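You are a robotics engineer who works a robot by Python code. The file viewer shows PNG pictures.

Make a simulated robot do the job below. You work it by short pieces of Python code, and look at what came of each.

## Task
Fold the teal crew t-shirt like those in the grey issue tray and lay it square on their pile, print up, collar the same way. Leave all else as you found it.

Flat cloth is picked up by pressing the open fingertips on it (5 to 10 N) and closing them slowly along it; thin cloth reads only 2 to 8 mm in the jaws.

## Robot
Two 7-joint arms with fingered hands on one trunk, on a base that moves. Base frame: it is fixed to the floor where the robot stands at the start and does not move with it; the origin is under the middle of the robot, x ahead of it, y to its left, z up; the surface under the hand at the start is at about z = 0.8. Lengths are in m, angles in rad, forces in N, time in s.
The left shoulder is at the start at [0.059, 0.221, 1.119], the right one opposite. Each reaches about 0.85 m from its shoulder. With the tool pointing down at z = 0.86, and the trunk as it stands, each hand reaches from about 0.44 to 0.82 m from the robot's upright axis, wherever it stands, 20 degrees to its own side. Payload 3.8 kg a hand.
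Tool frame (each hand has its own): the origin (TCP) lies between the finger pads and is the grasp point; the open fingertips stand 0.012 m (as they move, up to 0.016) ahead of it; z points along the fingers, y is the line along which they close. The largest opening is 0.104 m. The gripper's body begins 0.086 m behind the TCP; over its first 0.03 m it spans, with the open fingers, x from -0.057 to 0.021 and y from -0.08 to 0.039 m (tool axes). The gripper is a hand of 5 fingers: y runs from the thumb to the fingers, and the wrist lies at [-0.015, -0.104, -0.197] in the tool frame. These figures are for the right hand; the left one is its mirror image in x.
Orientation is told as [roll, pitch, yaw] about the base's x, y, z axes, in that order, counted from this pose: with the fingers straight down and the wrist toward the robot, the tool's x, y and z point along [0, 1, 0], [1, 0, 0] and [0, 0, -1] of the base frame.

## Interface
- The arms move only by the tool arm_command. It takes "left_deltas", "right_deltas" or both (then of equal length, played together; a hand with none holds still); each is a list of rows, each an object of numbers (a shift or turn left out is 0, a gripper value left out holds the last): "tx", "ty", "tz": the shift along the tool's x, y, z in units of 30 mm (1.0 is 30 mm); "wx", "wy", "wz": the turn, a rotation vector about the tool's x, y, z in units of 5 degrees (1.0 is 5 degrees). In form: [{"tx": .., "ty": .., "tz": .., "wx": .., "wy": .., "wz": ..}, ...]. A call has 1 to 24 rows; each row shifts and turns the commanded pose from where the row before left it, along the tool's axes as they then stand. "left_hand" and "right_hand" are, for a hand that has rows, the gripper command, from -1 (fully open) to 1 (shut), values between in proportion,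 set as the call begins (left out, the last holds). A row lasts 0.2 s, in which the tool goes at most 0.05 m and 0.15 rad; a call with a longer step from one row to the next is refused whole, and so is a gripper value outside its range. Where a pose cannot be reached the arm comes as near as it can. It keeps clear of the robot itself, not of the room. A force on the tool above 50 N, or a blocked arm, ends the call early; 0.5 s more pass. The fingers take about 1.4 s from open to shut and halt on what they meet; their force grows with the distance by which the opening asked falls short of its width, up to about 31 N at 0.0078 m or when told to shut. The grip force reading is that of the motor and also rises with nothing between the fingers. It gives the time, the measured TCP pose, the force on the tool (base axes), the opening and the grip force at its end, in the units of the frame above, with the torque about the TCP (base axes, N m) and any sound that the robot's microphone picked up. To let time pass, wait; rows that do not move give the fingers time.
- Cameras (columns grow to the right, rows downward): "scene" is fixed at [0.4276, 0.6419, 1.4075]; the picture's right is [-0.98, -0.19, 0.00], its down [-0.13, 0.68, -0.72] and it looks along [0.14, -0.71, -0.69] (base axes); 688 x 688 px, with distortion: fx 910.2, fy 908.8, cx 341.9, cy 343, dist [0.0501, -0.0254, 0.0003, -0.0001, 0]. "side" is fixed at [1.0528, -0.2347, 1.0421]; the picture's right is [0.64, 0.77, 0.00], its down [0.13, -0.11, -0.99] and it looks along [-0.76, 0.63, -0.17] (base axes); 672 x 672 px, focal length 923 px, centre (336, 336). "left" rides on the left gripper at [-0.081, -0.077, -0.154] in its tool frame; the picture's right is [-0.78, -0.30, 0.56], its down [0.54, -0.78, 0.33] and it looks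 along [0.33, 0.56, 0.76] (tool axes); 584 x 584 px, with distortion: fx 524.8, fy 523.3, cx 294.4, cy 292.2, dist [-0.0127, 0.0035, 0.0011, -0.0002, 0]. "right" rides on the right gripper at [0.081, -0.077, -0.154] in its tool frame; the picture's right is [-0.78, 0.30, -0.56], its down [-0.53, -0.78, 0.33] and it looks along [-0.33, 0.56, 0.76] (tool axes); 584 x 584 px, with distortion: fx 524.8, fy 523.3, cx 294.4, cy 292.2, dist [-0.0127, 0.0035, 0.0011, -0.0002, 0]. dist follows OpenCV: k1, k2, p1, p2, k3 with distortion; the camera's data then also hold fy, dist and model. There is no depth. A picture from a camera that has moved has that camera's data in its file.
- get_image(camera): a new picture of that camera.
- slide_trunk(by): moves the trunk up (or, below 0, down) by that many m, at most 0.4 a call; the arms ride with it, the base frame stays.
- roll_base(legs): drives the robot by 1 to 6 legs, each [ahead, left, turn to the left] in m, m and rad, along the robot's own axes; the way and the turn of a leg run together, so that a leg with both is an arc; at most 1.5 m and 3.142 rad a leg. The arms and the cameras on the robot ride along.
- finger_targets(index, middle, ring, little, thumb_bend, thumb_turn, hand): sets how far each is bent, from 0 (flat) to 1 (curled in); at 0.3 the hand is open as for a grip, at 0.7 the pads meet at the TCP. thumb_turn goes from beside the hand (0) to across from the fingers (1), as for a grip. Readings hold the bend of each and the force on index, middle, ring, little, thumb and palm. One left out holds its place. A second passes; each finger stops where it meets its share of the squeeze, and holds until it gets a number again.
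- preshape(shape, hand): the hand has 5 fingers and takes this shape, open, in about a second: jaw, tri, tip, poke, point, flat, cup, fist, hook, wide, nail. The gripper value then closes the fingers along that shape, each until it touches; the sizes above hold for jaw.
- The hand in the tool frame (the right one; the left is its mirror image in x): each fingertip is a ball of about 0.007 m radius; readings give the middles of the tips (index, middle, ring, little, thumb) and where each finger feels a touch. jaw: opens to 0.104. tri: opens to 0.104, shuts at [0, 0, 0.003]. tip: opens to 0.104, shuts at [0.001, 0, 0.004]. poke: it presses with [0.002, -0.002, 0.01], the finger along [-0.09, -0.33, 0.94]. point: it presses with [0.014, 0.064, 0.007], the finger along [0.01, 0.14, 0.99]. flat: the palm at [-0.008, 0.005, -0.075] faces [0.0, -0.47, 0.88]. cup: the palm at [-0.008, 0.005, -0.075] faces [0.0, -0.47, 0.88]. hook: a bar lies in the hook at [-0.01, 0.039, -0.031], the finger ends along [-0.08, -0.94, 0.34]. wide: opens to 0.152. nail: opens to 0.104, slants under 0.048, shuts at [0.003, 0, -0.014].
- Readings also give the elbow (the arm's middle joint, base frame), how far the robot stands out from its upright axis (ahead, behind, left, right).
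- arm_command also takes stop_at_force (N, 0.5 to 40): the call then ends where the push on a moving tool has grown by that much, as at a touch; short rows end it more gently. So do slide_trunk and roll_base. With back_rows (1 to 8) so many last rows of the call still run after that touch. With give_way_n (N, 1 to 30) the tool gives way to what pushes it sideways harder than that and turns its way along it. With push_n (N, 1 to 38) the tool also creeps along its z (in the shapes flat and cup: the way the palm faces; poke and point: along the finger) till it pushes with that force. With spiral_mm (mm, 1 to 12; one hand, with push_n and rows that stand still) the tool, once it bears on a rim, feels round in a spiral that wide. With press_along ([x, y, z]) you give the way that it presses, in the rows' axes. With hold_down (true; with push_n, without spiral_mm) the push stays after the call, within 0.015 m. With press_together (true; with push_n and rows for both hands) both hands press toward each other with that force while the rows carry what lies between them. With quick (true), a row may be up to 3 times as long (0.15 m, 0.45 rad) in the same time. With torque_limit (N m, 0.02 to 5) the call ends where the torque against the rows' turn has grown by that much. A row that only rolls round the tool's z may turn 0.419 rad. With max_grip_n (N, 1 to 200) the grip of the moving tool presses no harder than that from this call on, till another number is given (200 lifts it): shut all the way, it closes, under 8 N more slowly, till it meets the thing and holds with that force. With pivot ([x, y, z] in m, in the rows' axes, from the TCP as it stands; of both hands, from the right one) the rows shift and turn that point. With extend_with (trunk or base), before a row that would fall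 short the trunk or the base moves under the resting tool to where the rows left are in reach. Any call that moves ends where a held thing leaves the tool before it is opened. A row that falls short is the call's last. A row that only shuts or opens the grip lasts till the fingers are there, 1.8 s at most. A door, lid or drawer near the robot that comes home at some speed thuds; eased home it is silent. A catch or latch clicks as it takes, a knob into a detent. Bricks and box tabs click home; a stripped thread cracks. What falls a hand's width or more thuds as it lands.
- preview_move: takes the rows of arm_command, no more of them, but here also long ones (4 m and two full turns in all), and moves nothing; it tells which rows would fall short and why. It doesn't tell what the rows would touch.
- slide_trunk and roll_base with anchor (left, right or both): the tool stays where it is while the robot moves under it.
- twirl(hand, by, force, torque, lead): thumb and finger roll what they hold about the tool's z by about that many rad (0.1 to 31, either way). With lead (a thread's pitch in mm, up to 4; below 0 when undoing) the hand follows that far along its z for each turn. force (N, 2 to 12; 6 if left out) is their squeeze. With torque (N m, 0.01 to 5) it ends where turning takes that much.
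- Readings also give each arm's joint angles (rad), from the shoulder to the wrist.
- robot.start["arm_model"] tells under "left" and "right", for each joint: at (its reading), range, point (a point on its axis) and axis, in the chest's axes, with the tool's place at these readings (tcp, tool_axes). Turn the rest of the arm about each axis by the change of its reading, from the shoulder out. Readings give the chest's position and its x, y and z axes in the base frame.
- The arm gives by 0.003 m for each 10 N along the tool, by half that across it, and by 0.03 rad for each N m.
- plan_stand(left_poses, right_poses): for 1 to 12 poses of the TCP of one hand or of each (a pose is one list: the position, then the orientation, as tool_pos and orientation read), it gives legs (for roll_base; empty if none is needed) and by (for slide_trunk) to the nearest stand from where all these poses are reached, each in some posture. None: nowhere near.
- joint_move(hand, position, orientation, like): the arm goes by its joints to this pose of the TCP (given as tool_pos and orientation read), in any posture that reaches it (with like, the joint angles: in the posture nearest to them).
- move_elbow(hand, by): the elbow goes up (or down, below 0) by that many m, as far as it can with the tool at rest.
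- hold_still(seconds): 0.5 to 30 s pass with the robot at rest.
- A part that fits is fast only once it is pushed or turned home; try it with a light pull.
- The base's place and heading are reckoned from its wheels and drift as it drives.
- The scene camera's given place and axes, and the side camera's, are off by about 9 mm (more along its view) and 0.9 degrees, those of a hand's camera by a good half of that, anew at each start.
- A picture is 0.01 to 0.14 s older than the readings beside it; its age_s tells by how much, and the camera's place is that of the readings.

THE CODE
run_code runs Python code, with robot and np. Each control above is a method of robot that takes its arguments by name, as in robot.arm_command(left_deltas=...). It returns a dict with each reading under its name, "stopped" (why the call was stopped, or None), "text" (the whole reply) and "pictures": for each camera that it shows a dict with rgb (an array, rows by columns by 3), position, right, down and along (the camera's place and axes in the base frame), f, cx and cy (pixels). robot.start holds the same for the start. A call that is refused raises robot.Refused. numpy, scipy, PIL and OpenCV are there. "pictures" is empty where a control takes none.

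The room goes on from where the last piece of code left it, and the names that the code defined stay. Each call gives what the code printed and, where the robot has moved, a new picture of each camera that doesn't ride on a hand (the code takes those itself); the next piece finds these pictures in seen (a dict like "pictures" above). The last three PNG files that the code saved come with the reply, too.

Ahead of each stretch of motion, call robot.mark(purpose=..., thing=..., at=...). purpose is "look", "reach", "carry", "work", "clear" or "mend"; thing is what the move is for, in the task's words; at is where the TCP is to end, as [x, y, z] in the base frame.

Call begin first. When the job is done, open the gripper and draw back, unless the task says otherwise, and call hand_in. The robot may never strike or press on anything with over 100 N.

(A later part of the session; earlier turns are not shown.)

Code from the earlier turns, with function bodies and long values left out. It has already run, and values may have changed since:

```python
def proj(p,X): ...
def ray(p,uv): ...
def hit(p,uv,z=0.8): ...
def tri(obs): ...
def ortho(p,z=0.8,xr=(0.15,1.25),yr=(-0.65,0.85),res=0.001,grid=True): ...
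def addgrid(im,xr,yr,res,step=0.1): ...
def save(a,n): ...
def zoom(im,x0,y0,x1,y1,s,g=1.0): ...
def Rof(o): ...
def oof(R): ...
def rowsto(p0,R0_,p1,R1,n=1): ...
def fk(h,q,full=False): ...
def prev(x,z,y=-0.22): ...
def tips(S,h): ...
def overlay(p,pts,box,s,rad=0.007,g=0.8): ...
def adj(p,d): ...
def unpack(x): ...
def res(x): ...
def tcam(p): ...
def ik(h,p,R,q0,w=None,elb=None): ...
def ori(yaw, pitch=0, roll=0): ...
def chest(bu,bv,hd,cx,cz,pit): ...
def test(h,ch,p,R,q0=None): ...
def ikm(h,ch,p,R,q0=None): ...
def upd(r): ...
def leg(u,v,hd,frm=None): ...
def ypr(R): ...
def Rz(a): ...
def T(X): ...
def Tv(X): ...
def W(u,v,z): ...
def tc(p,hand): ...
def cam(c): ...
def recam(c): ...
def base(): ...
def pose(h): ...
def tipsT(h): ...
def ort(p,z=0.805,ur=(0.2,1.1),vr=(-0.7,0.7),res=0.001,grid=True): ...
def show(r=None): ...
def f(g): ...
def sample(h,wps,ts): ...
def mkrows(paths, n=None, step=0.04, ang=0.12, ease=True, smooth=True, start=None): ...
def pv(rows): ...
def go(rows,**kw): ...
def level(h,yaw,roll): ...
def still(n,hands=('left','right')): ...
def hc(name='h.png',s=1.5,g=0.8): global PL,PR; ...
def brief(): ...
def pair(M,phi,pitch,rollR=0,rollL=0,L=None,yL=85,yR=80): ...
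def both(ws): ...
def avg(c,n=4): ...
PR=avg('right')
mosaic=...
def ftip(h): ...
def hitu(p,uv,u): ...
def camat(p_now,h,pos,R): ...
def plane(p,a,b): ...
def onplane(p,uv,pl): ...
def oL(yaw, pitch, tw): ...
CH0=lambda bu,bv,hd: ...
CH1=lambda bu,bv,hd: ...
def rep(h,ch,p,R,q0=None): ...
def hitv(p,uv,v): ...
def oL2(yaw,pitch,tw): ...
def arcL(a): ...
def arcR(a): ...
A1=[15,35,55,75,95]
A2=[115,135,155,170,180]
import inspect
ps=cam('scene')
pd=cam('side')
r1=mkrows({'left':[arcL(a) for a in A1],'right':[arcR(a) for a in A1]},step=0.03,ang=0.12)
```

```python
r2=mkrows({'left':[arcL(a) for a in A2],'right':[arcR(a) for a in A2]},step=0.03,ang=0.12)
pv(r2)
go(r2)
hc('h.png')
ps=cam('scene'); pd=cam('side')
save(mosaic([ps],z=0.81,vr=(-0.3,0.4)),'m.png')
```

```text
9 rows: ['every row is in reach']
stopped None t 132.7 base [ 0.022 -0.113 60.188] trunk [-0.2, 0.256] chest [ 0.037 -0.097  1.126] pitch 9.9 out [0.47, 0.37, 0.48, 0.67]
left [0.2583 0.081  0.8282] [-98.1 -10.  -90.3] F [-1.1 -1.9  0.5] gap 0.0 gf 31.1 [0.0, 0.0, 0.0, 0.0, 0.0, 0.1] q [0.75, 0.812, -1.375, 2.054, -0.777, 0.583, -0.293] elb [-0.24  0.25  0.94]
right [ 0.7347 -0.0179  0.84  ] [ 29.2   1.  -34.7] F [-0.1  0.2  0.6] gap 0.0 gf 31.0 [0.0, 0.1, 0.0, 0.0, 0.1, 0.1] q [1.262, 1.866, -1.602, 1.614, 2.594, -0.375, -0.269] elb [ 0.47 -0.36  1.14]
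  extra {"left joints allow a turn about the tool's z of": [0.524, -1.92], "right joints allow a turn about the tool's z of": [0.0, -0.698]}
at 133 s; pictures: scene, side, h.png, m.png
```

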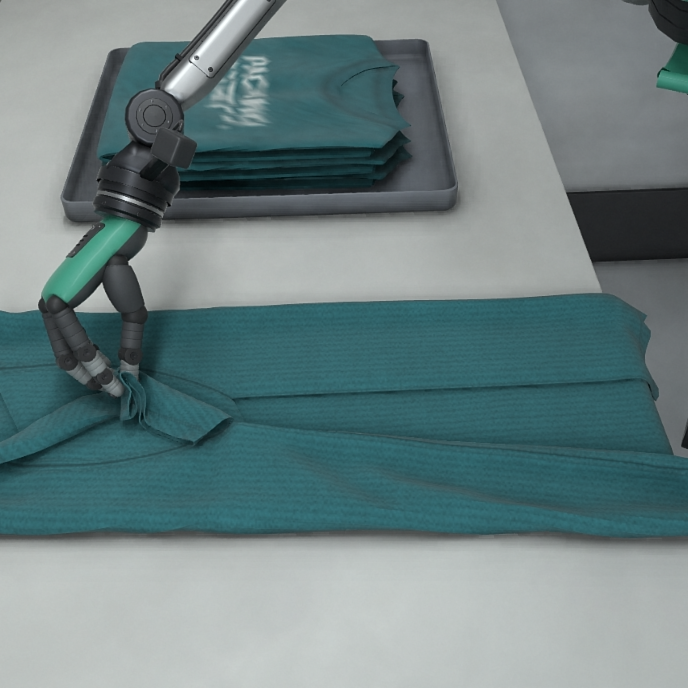

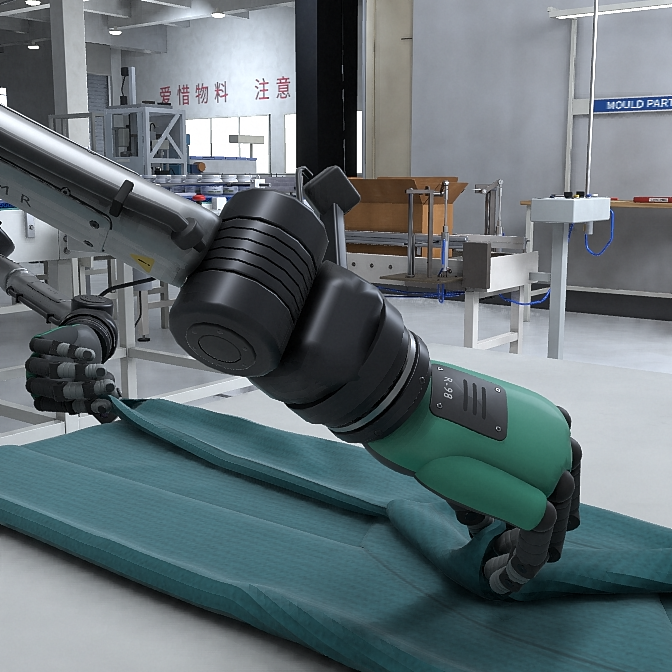

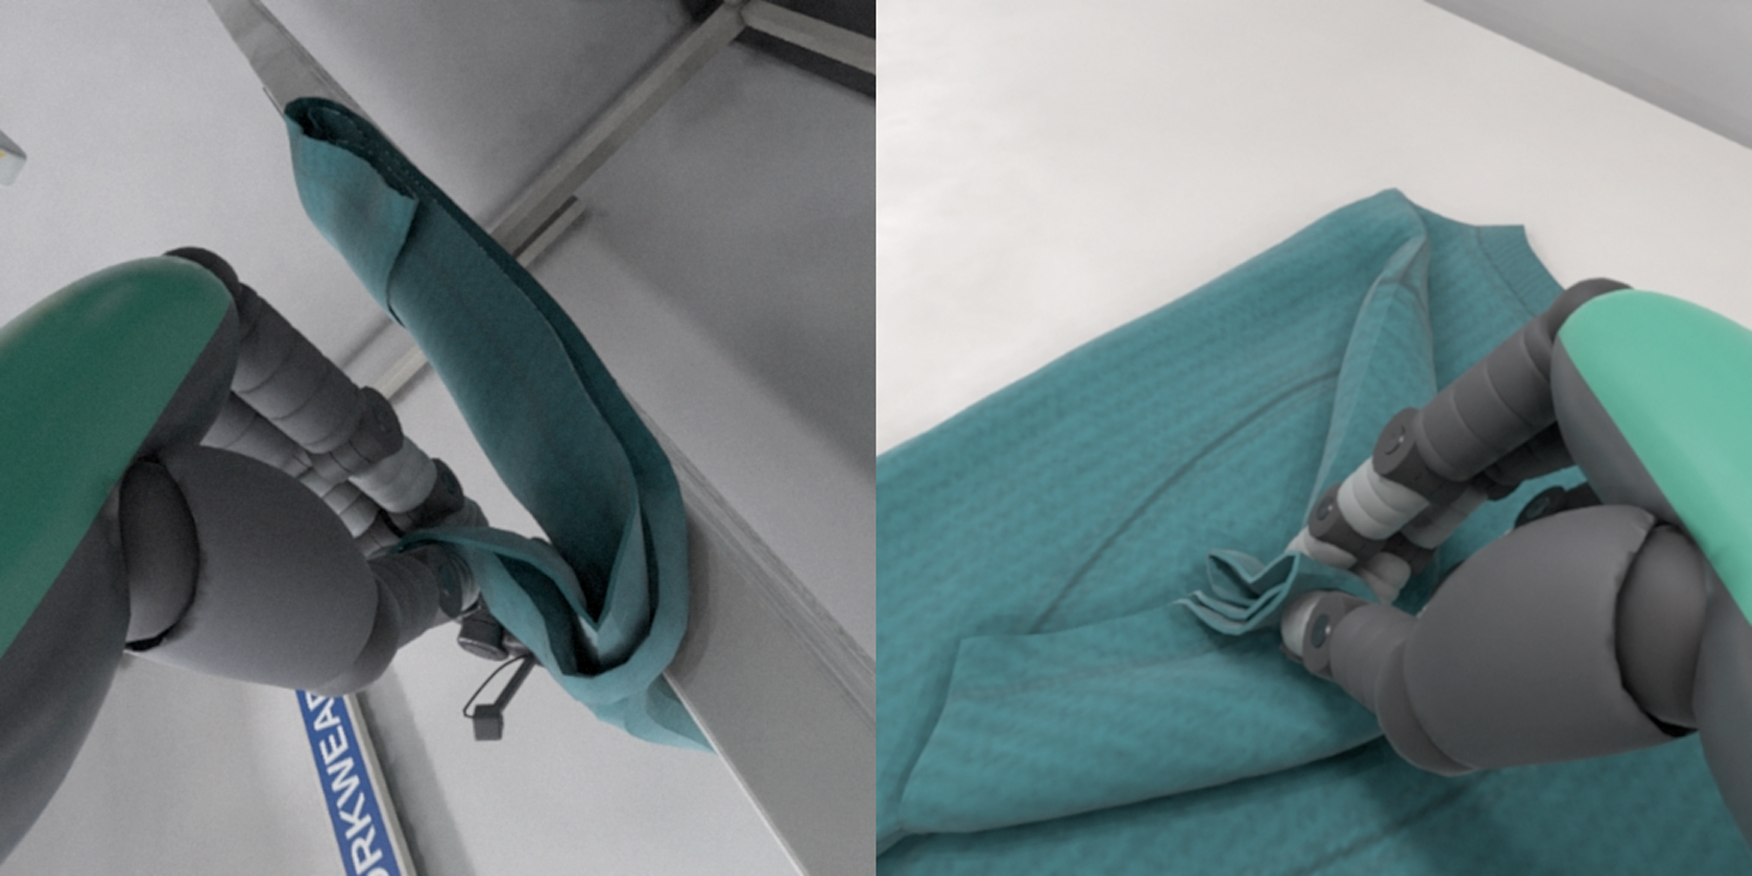

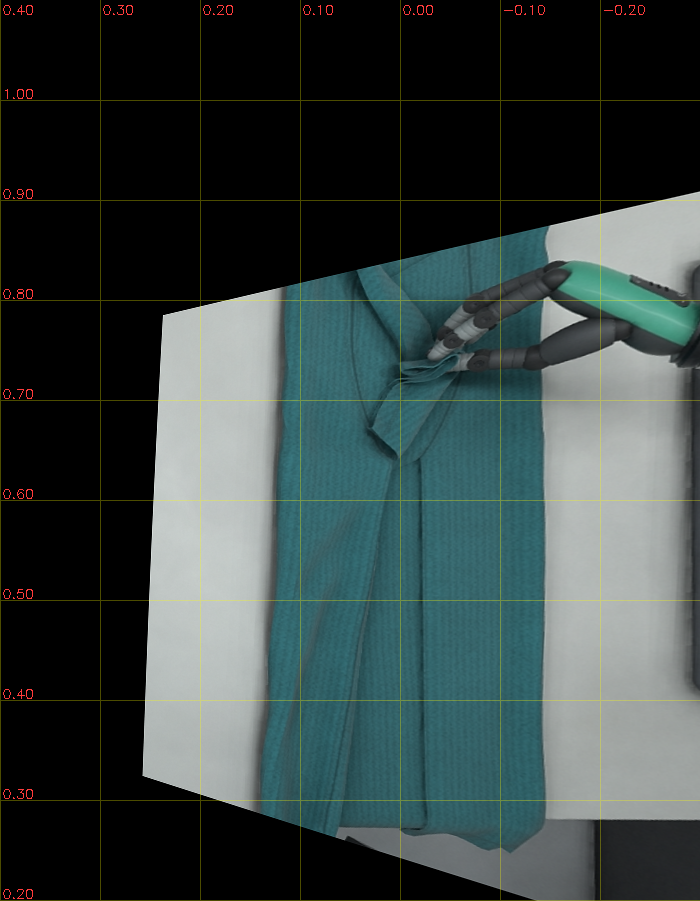

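```python
save(zoom(ps['rgb'],0,280,344,560,4,0.7),'s.png')
for nm,uv in dict(collarA=(430.7,151.3),shA=(346,125),neckseam=(401,151),fold1=(0,303),fold2=(130,236),fold3=(260,166)).items():
    print(nm,[np.round(hit(PR,uv,z),3) for z in (0.803,0.812,0.82)])
save(mosaic([ps,PR,pd],z=0.81,vr=(-0.25,0.3),ur=(0.2,1.0)),'m.png')
print(tipsT('right'),tipsT('left'))
```

```text
collarA [array([0.919, 0.058, 0.803]), array([0.908, 0.052, 0.812]), array([0.899, 0.047, 0.82 ])]
shA [array([0.899, 0.112, 0.803]), array([0.89 , 0.104, 0.812]), array([0.881, 0.097, 0.82 ])]
neckseam [array([0.905, 0.071, 0.803]), array([0.895, 0.064, 0.812]), array([0.886, 0.059, 0.82 ])]
fold1 [array([0.673, 0.129, 0.803]), array([0.673, 0.12 , 0.812]), array([0.673, 0.112, 0.82 ])]
fold2 [array([0.743, 0.123, 0.803]), array([0.74 , 0.115, 0.812]), array([0.738, 0.107, 0.82 ])]
fold3 [array([0.832, 0.119, 0.803]), array([0.825, 0.111, 0.812]), array([0.819, 0.103, 0.82 ])]
[[ 0.73721356 -0.00759031  0.83884858]
 [ 0.74135111 -0.01942611  0.83134828]
 [ 0.74654658 -0.03701168  0.82302272]
 [ 0.75686094 -0.05307024  0.8257789 ]
 [ 0.72651827 -0.02041499  0.838587  ]] [[0.26182125 0.07577521 0.82049823]
 [0.2601141  0.08283222 0.83863588]
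 [0.25926563 0.07543981 0.85600748]
 [0.24458954 0.07291385 0.8692397 ]
 [0.26116086 0.0862898  0.8299273 ]]
at 133 s; pictures: s.png, m.png
```

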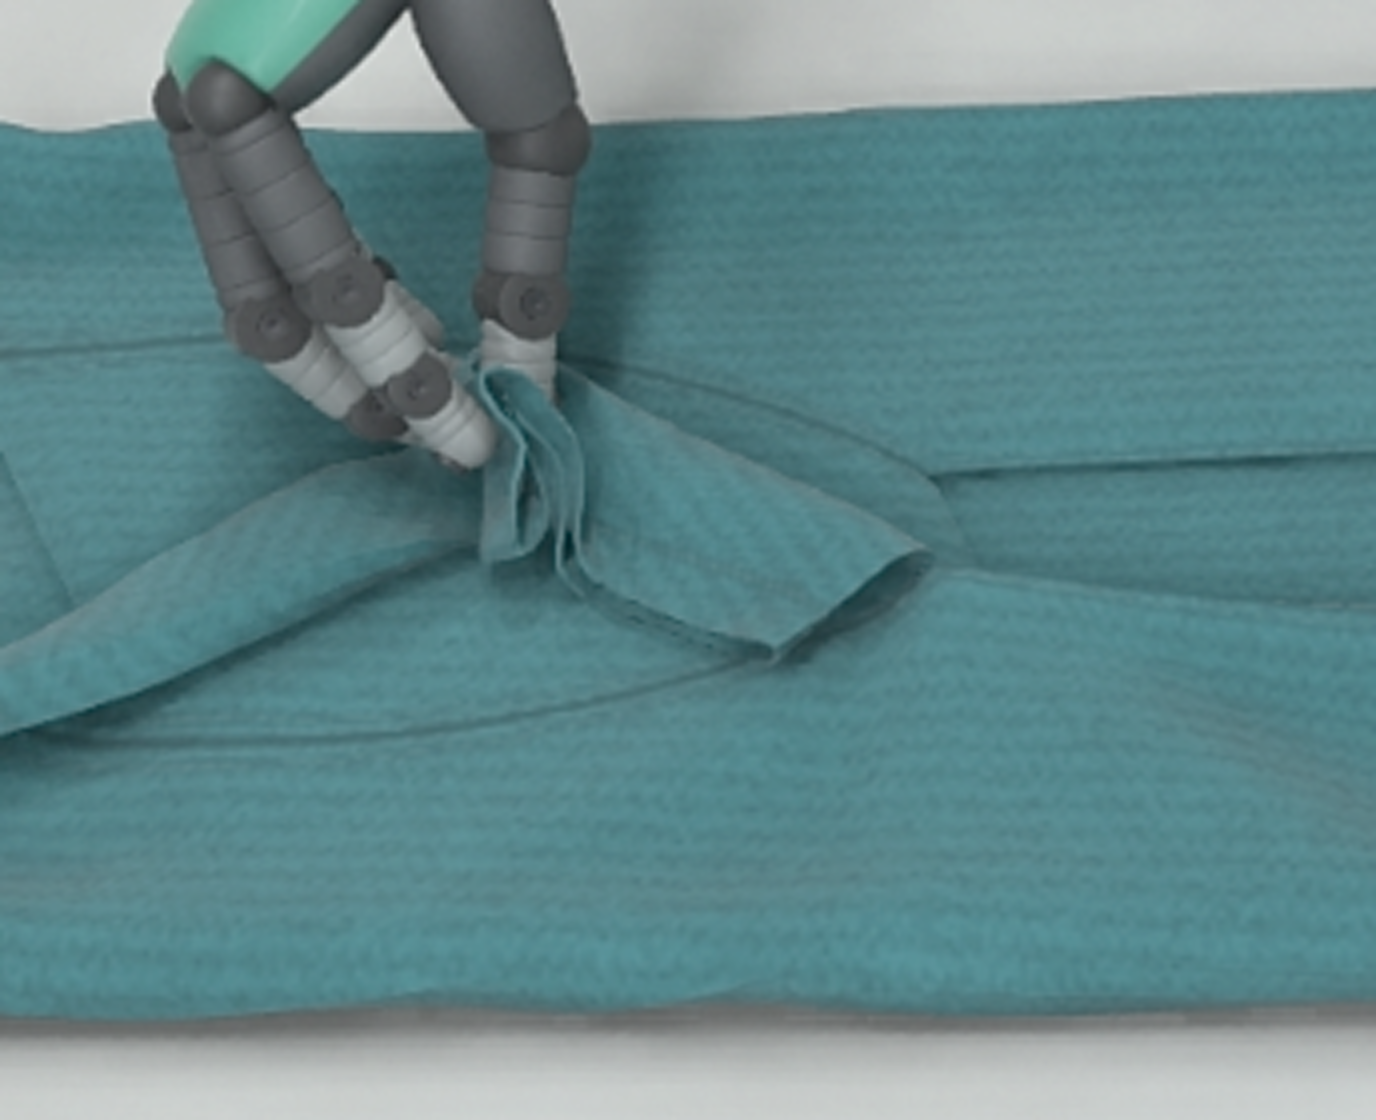

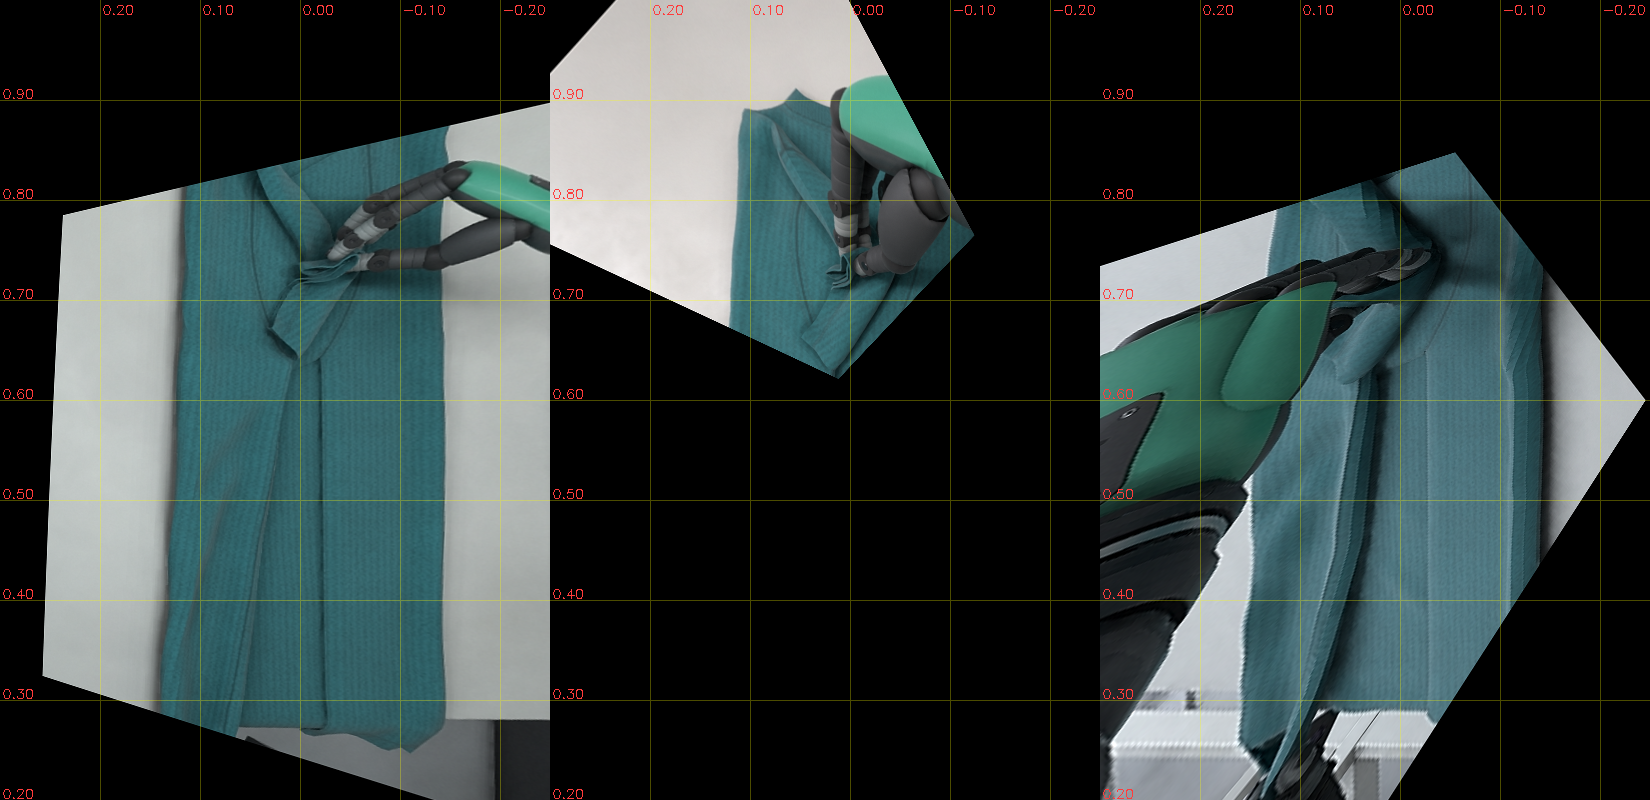

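```python
pl,Rl=pose('left');pr,Rr=pose('right')
rows=mkrows({'left':[(np.array([0.257,0.062,0.826]),oL2(-10,88,108))],'right':[(pr+np.array([0,0.008,0.0]),Rr)]},n=3)
pv(rows)
go(rows)
pl,Rl=pose('left');pr,Rr=pose('right')
robot.mark(purpose='clear',thing='teal crew t-shirt',at=W(0.73,-0.07,0.92).tolist())
go(still(3),left_hand=0.6,right_hand=0.4)
hc('h.png')
ps=cam('scene'); pd=cam('side')
save(zoom(ps['rgb'],0,280,688,560,2.4,0.7),'s.png')
```

```text
3 rows: ['every row is in reach']
stopped None t 134.2 base [ 0.022 -0.113 60.188] trunk [-0.2, 0.256] chest [ 0.037 -0.097  1.126] pitch 9.9 out [0.47, 0.37, 0.48, 0.67]
left [0.2568 0.0622 0.8258] [-97.5 -17.9 -90.8] F [-1.  -1.9  0.2] gap 0.0 gf 30.9 [0.1, 0.0, 0.0, 0.0, 0.1, 0.1] q [0.803, 0.82, -1.47, 2.129, -0.939, 0.457, -0.257] elb [-0.24  0.26  0.94]
right [ 0.7345 -0.0101  0.8401] [ 29.2   1.1 -35.1] F [-0.2 -0.2  0.4] gap 0.0 gf 31.2 [0.0, 0.1, 0.1, 0.0, 0.0, 0.1] q [1.253, 1.852, -1.59, 1.614, 2.583, -0.367, -0.251] elb [ 0.48 -0.36  1.14]
  extra {"left joints allow a turn about the tool's z of": [0.349, -1.745], "right joints allow a turn about the tool's z of": [0.0, -0.698]}
stopped None t 135.5 base [ 0.022 -0.113 60.188] trunk [-0.2, 0.256] chest [ 0.037 -0.097  1.126] pitch 9.9 out [0.48, 0.37, 0.48, 0.67]
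left [0.257  0.0622 0.8255] [-97.5 -17.9 -90.8] F [-1.1 -1.7  0.3] gap 0.0219 gf 0.1 [0.1, 0.0, 0.1, 0.1, 0.0, 0.0] q [0.801, 0.819, -1.468, 2.128, -0.939, 0.457, -0.258] elb [-0.24  0.26  0.94]
right [ 0.7345 -0.01    0.8401] [ 29.2   1.1 -35.1] F [-0.2  0.1  0.4] gap 0.0324 gf 0.1 [0.1, 0.1, 0.1, 0.0, 0.1, 0.0] q [1.253, 1.852, -1.59, 1.614, 2.585, -0.367, -0.253] elb [ 0.48 -0.36  1.14]
  extra {'left_mean force': [-0.59, -2.03, 0.26], 'right_mean force': [-0.13, 0.03, 0.38], "left joints allow a turn about the tool's z of": [0.349, -1.745], "right joints allow a turn about the tool's z of": [0.0, -0.698]}
at 136 s; pictures: scene, side, h.png, s.png
```

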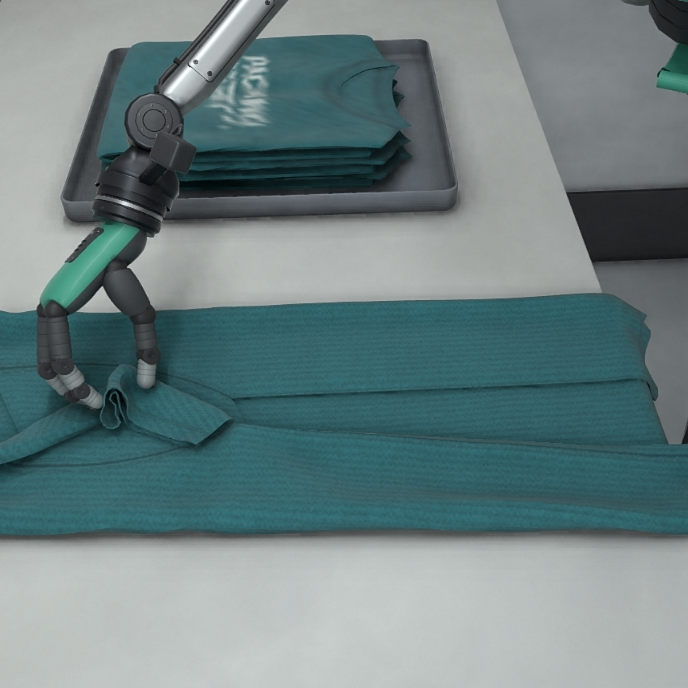

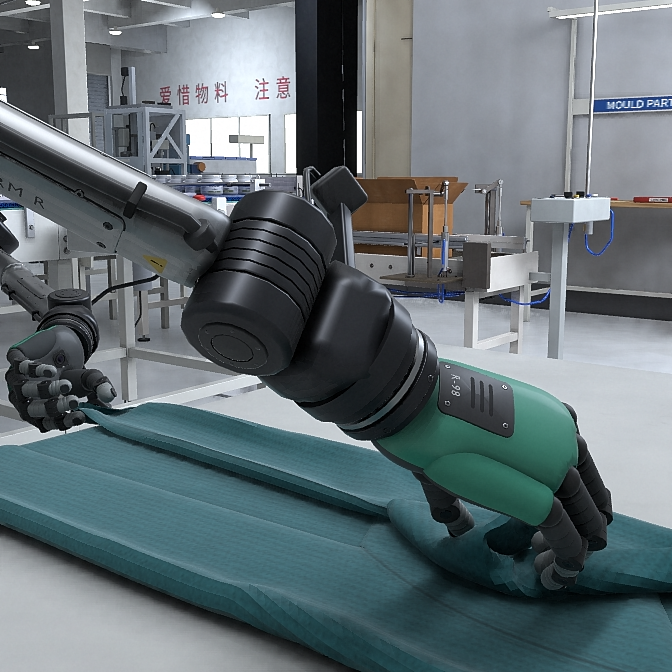

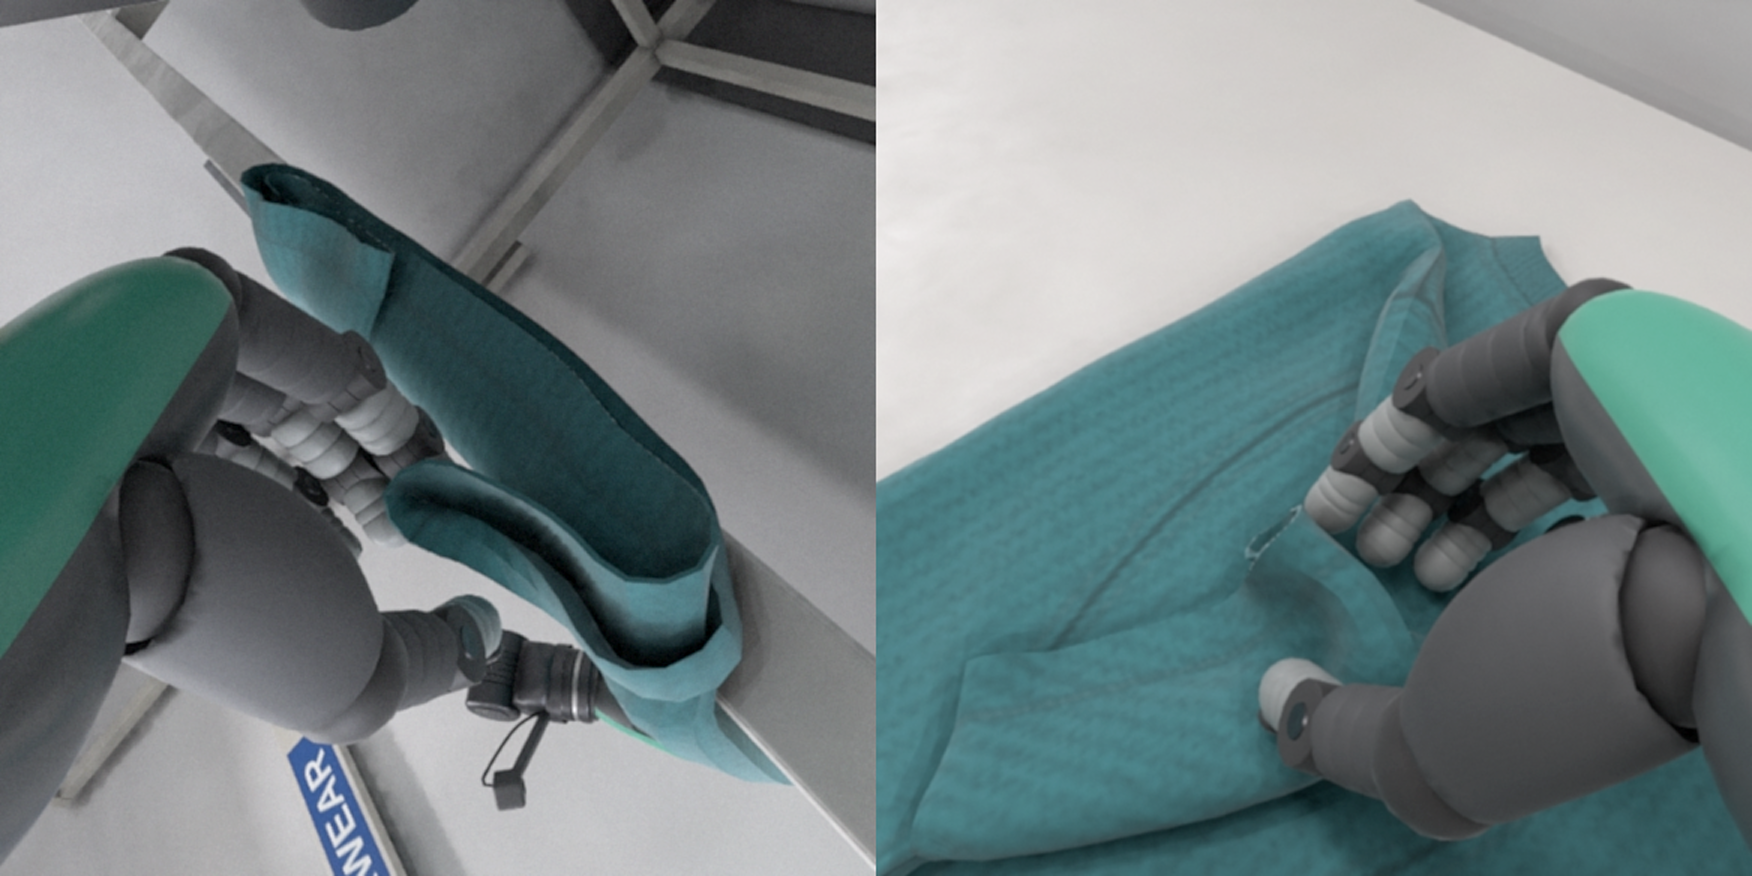

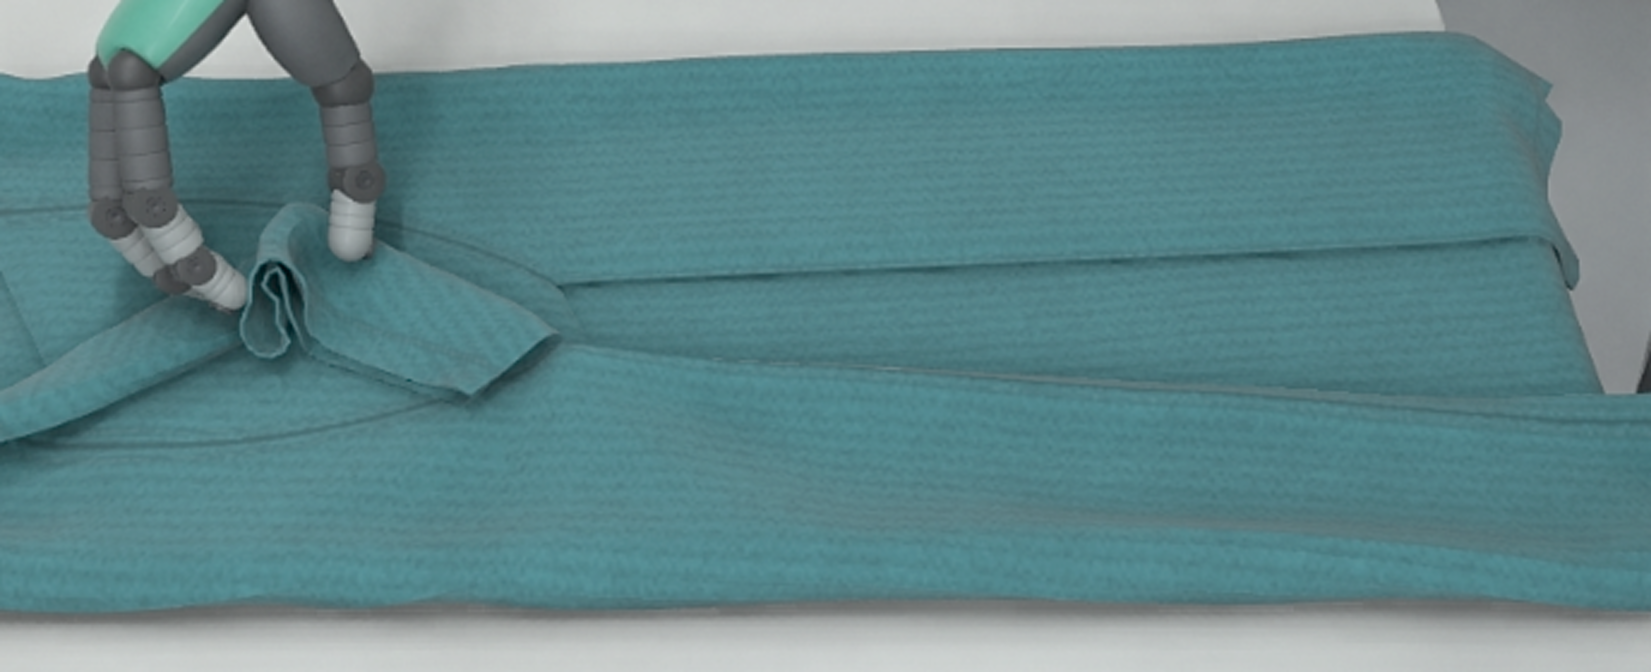

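```python
def zs(x,y): return (x/2.4,280+y/2.4)
def zr(x,y): return ((x-876)/1.5,y/1.5)
print('lower cuff corner',tri([(ps,zs(470,398)),(PR,zr(965,657))]))
print('pleat top',tri([(ps,zs(272,262)),(PR,zr(1250,560))]))
save(zoom(PR['rgb'],0,200,420,584,3.5,0.7),'h.png')
save(zoom(pd['rgb'],340,440,672,672,4,0.7),'d.png')
save(zoom(ps['rgb'],0,330,260,490,5,0.7),'s.png')
```

```text
lower cuff corner (array([0.66473656, 0.04474961, 0.823864  ]), [array([ 3.4, -0.6]), array([ 6.1, -5.9])])
pleat top (array([0.72882329, 0.00531479, 0.85152976]), [array([8.1, 1.2]), array([ 13.5, -13.9])])
at 136 s; pictures: h.png, d.png, s.png
```

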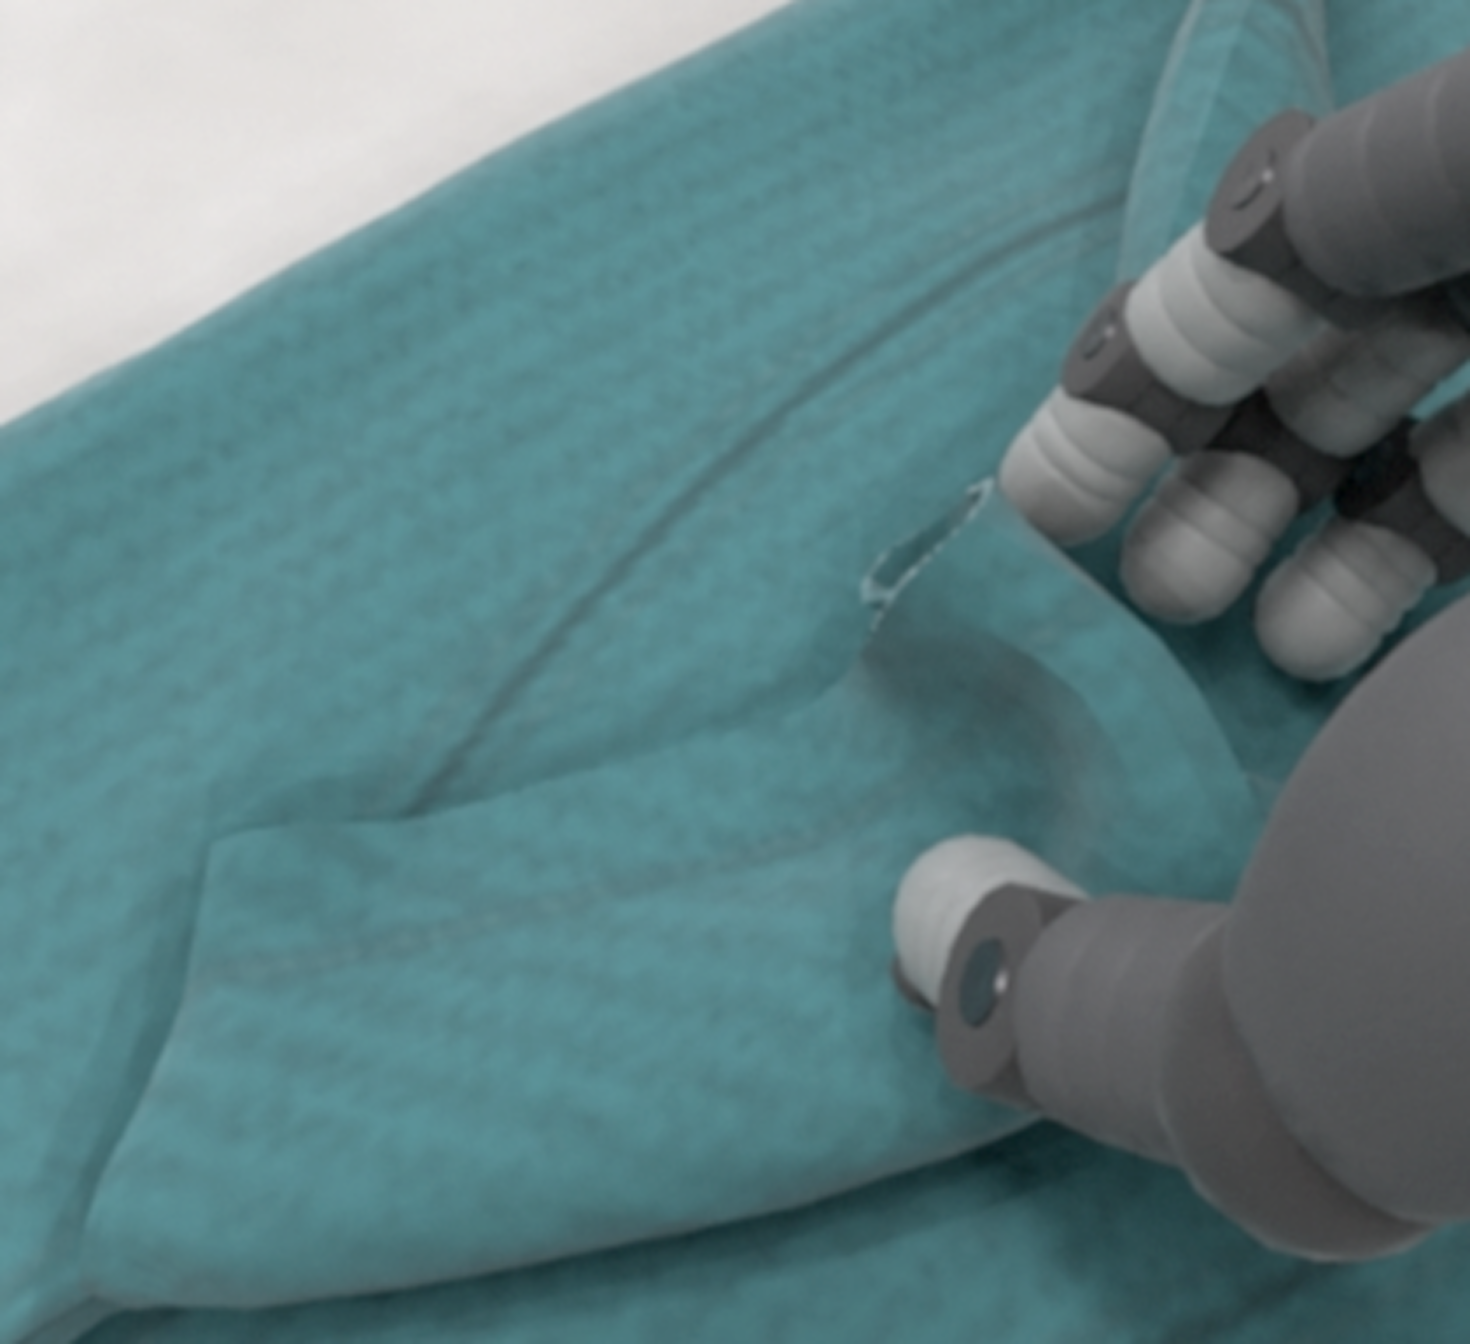

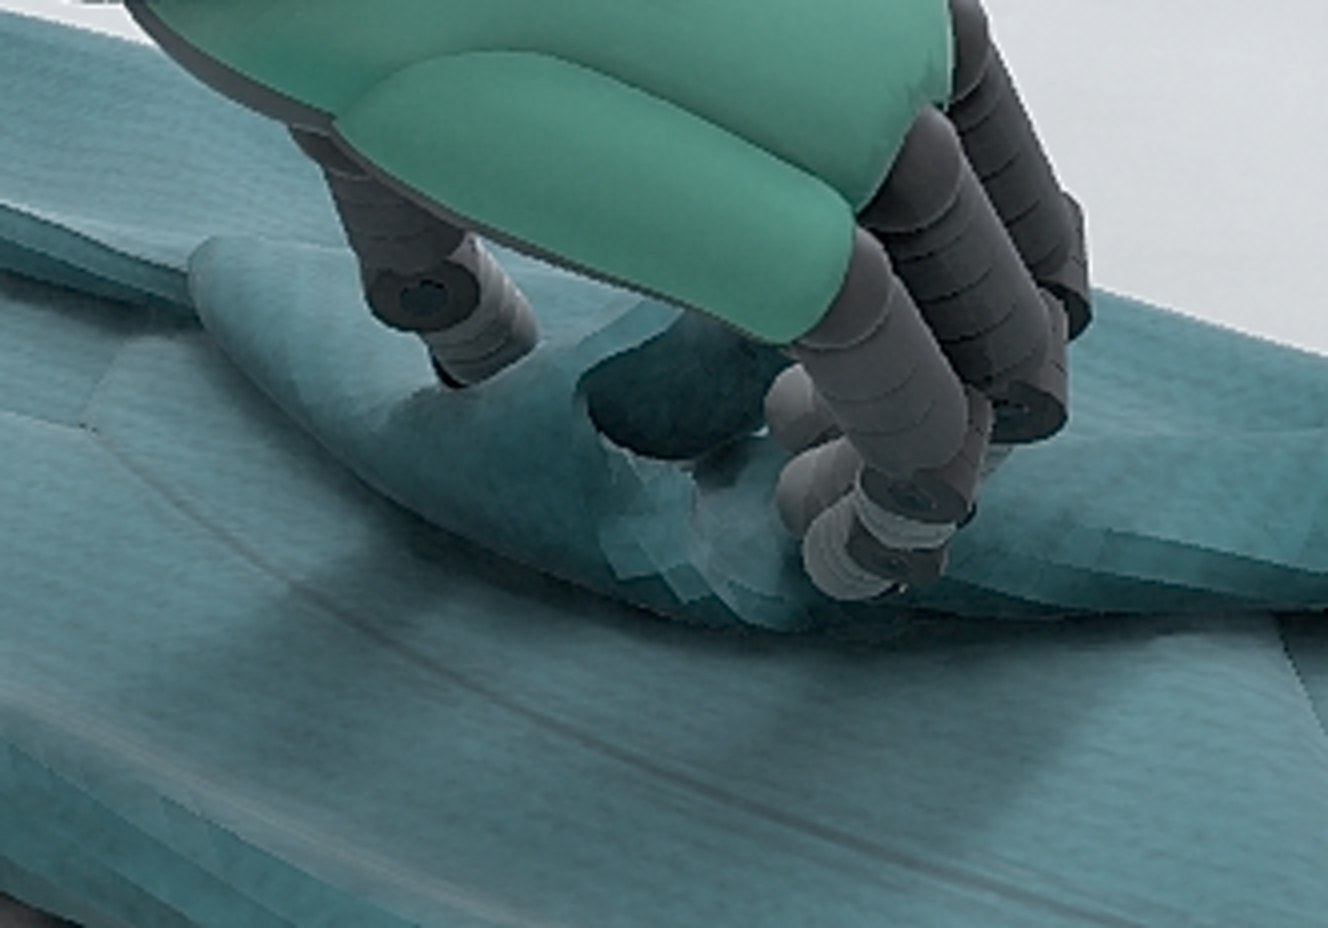

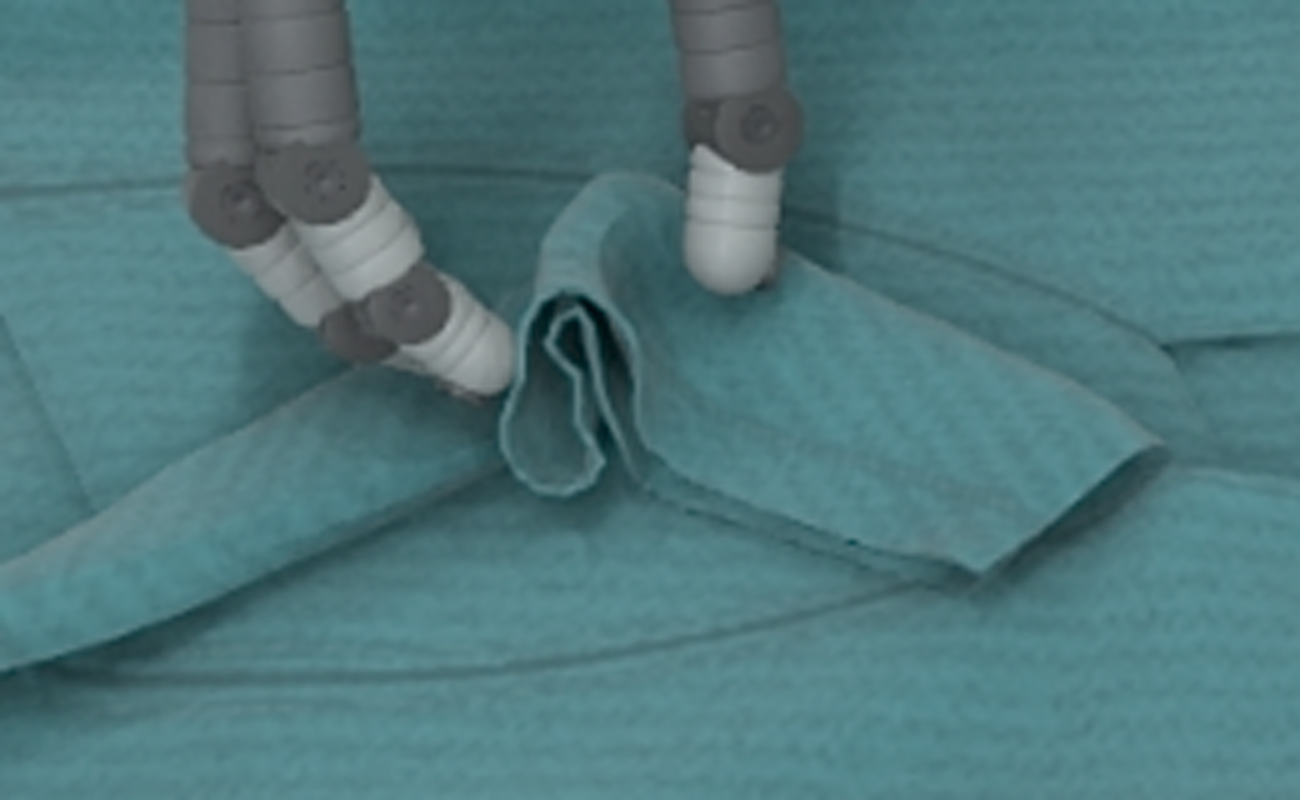

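```python
pl,Rl=pose('left');pr,Rr=pose('right')
Rk=ori(52,-12,0)
mid=np.array([-0.011,0.059,0.004])
def rk(u,v,z,R=None):
    R=Rk if R is None else R
    return (np.array([u,v,z])-R@mid,R)
print(rk(0.735,0.055,0.823)[0],rk(0.712,-0.11,0.823)[0])
for nm,t in dict(ix=[0.006,0.059,0.003],rg=[-0.028,0.06,0],li=[-0.043,0.057,-0.019],th=[0,-0.06,0.002]).items(): print(nm,np.round(rk(0.735,0.055,0.823)[0]+Rk@np.array(t),3))
Lw=[(np.array([0.212,0.068,0.83]),Rl),(np.array([0.18,0.19,0.92]),oL2(15,60,55)),(np.array([0.155,0.35,1.05]),ori(52,20,0))]
Rw=[(np.array([0.728,-0.018,0.88]),ori(31,0,-30)),(rk(0.745,0.05,0.875,ori(45,-8,-8))),rk(0.735,0.055,0.823)]
rows=mkrows({'left':Lw,'right':Rw},step=0.04,ang=0.14)
pv(rows)
rows2=mkrows({'right':Rw+[rk(0.712,-0.11,0.823)]},step=0.04,ang=0.14)
r=pv(rows2)
```

```text
[0.69131363 0.01695096 0.83917938] [ 0.66831363 -0.14804904  0.83917938]
ix [0.722 0.066 0.824]
rg [0.75  0.046 0.827]
li [0.762 0.038 0.846]
th [ 0.655 -0.03   0.85 ]
22 rows: ['left hand would fall short: row 10, 11, 12, 13, 14, 15, 16, 17, 18, 19, 20, 21, 22 (row 10: joint 4 at its end (1 is at the shoulder); short by 0.015 m and 0.105 rad; another posture of the arm reaches the last pose; with extend_with the robot looks for a place from which the rows are in reach)']
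12 rows: ['every row is in reach']
at 136 s; pictures: scene, side
```

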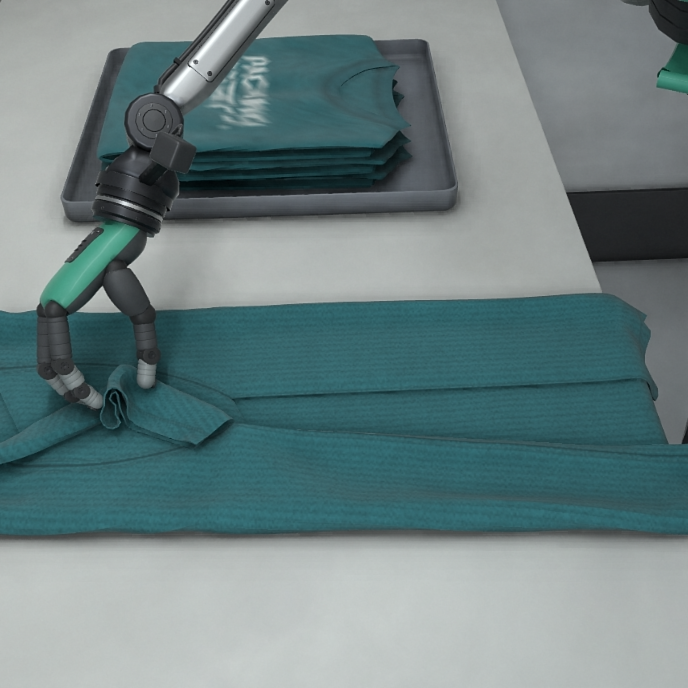

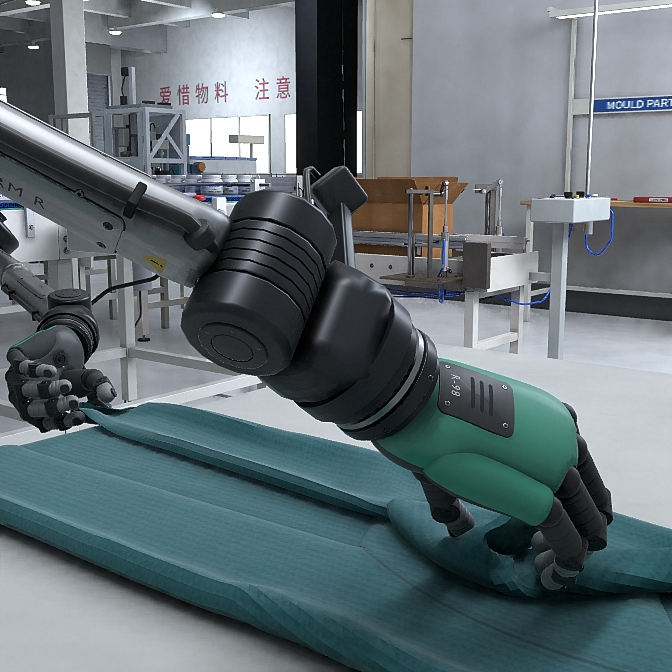

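```python
Lw=[(np.array([0.213,0.075,0.83]),Rl),(np.array([0.235,0.19,0.90]),oL2(10,68,65))]
rows=mkrows({'left':Lw,'right':Rw[:2]},step=0.04,ang=0.14)
rl=mkrows({'left':Lw},n=10); rr=mkrows({'right':Rw},n=10)
rows={**rl,**rr}
r=pv(rows)
if 'every row' in r['text']:
    robot.mark(purpose='reach',thing='teal crew t-shirt: doubled-back cuff',at=W(*Rw[-1][0]).tolist())
    go(rows,right_hand=-0.9)
    hc('h.png');ps=cam('scene'); pd=cam('side')
    save(zoom(ps['rgb'],0,280,344,560,4,0.7),'s.png')
    print(tipsT('right'))
```

```text
10 rows: ['every row is in reach']
stopped None t 138.0 base [ 0.022 -0.113 60.188] trunk [-0.2, 0.256] chest [ 0.037 -0.097  1.125] pitch 10.0 out [0.53, 0.37, 0.51, 0.58]
left [0.2358 0.1893 0.9003] [-56.   22.6 -79.9] F [-1.1 -1.7  0.3] gap 0.0219 gf 0.0 [0.0, 0.0, 0.0, 0.0, 0.0, 0.0] q [0.14, 0.899, -0.803, 2.368, -0.145, 0.087, -0.457] elb [-0.32  0.17  0.92]
right [0.6907 0.0167 0.8391] [ 52.1 -12.3  -0.2] F [ 0.1 -0.1  0.4] gap 0.0954 gf 0.0 [0.0, 0.0, 0.0, 0.0, 0.0, 0.0] q [0.724, 1.719, -0.833, 1.752, 1.532, -0.857, 0.278] elb [ 0.5  -0.31  1.15]
  extra {"left joints allow a turn about the tool's z of": [0.698, -1.571], "right joints allow a turn about the tool's z of": [1.571, -1.745]}
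[[ 0.71958969  0.06315051  0.82294393]
 [ 0.73230957  0.05230312  0.82334244]
 [ 0.74644612  0.04390005  0.82671387]
 [ 0.75900616  0.03355344  0.84393836]
 [ 0.65655061 -0.02826931  0.84917274]]
at 138 s; pictures: scene, side, h.png, s.png
```

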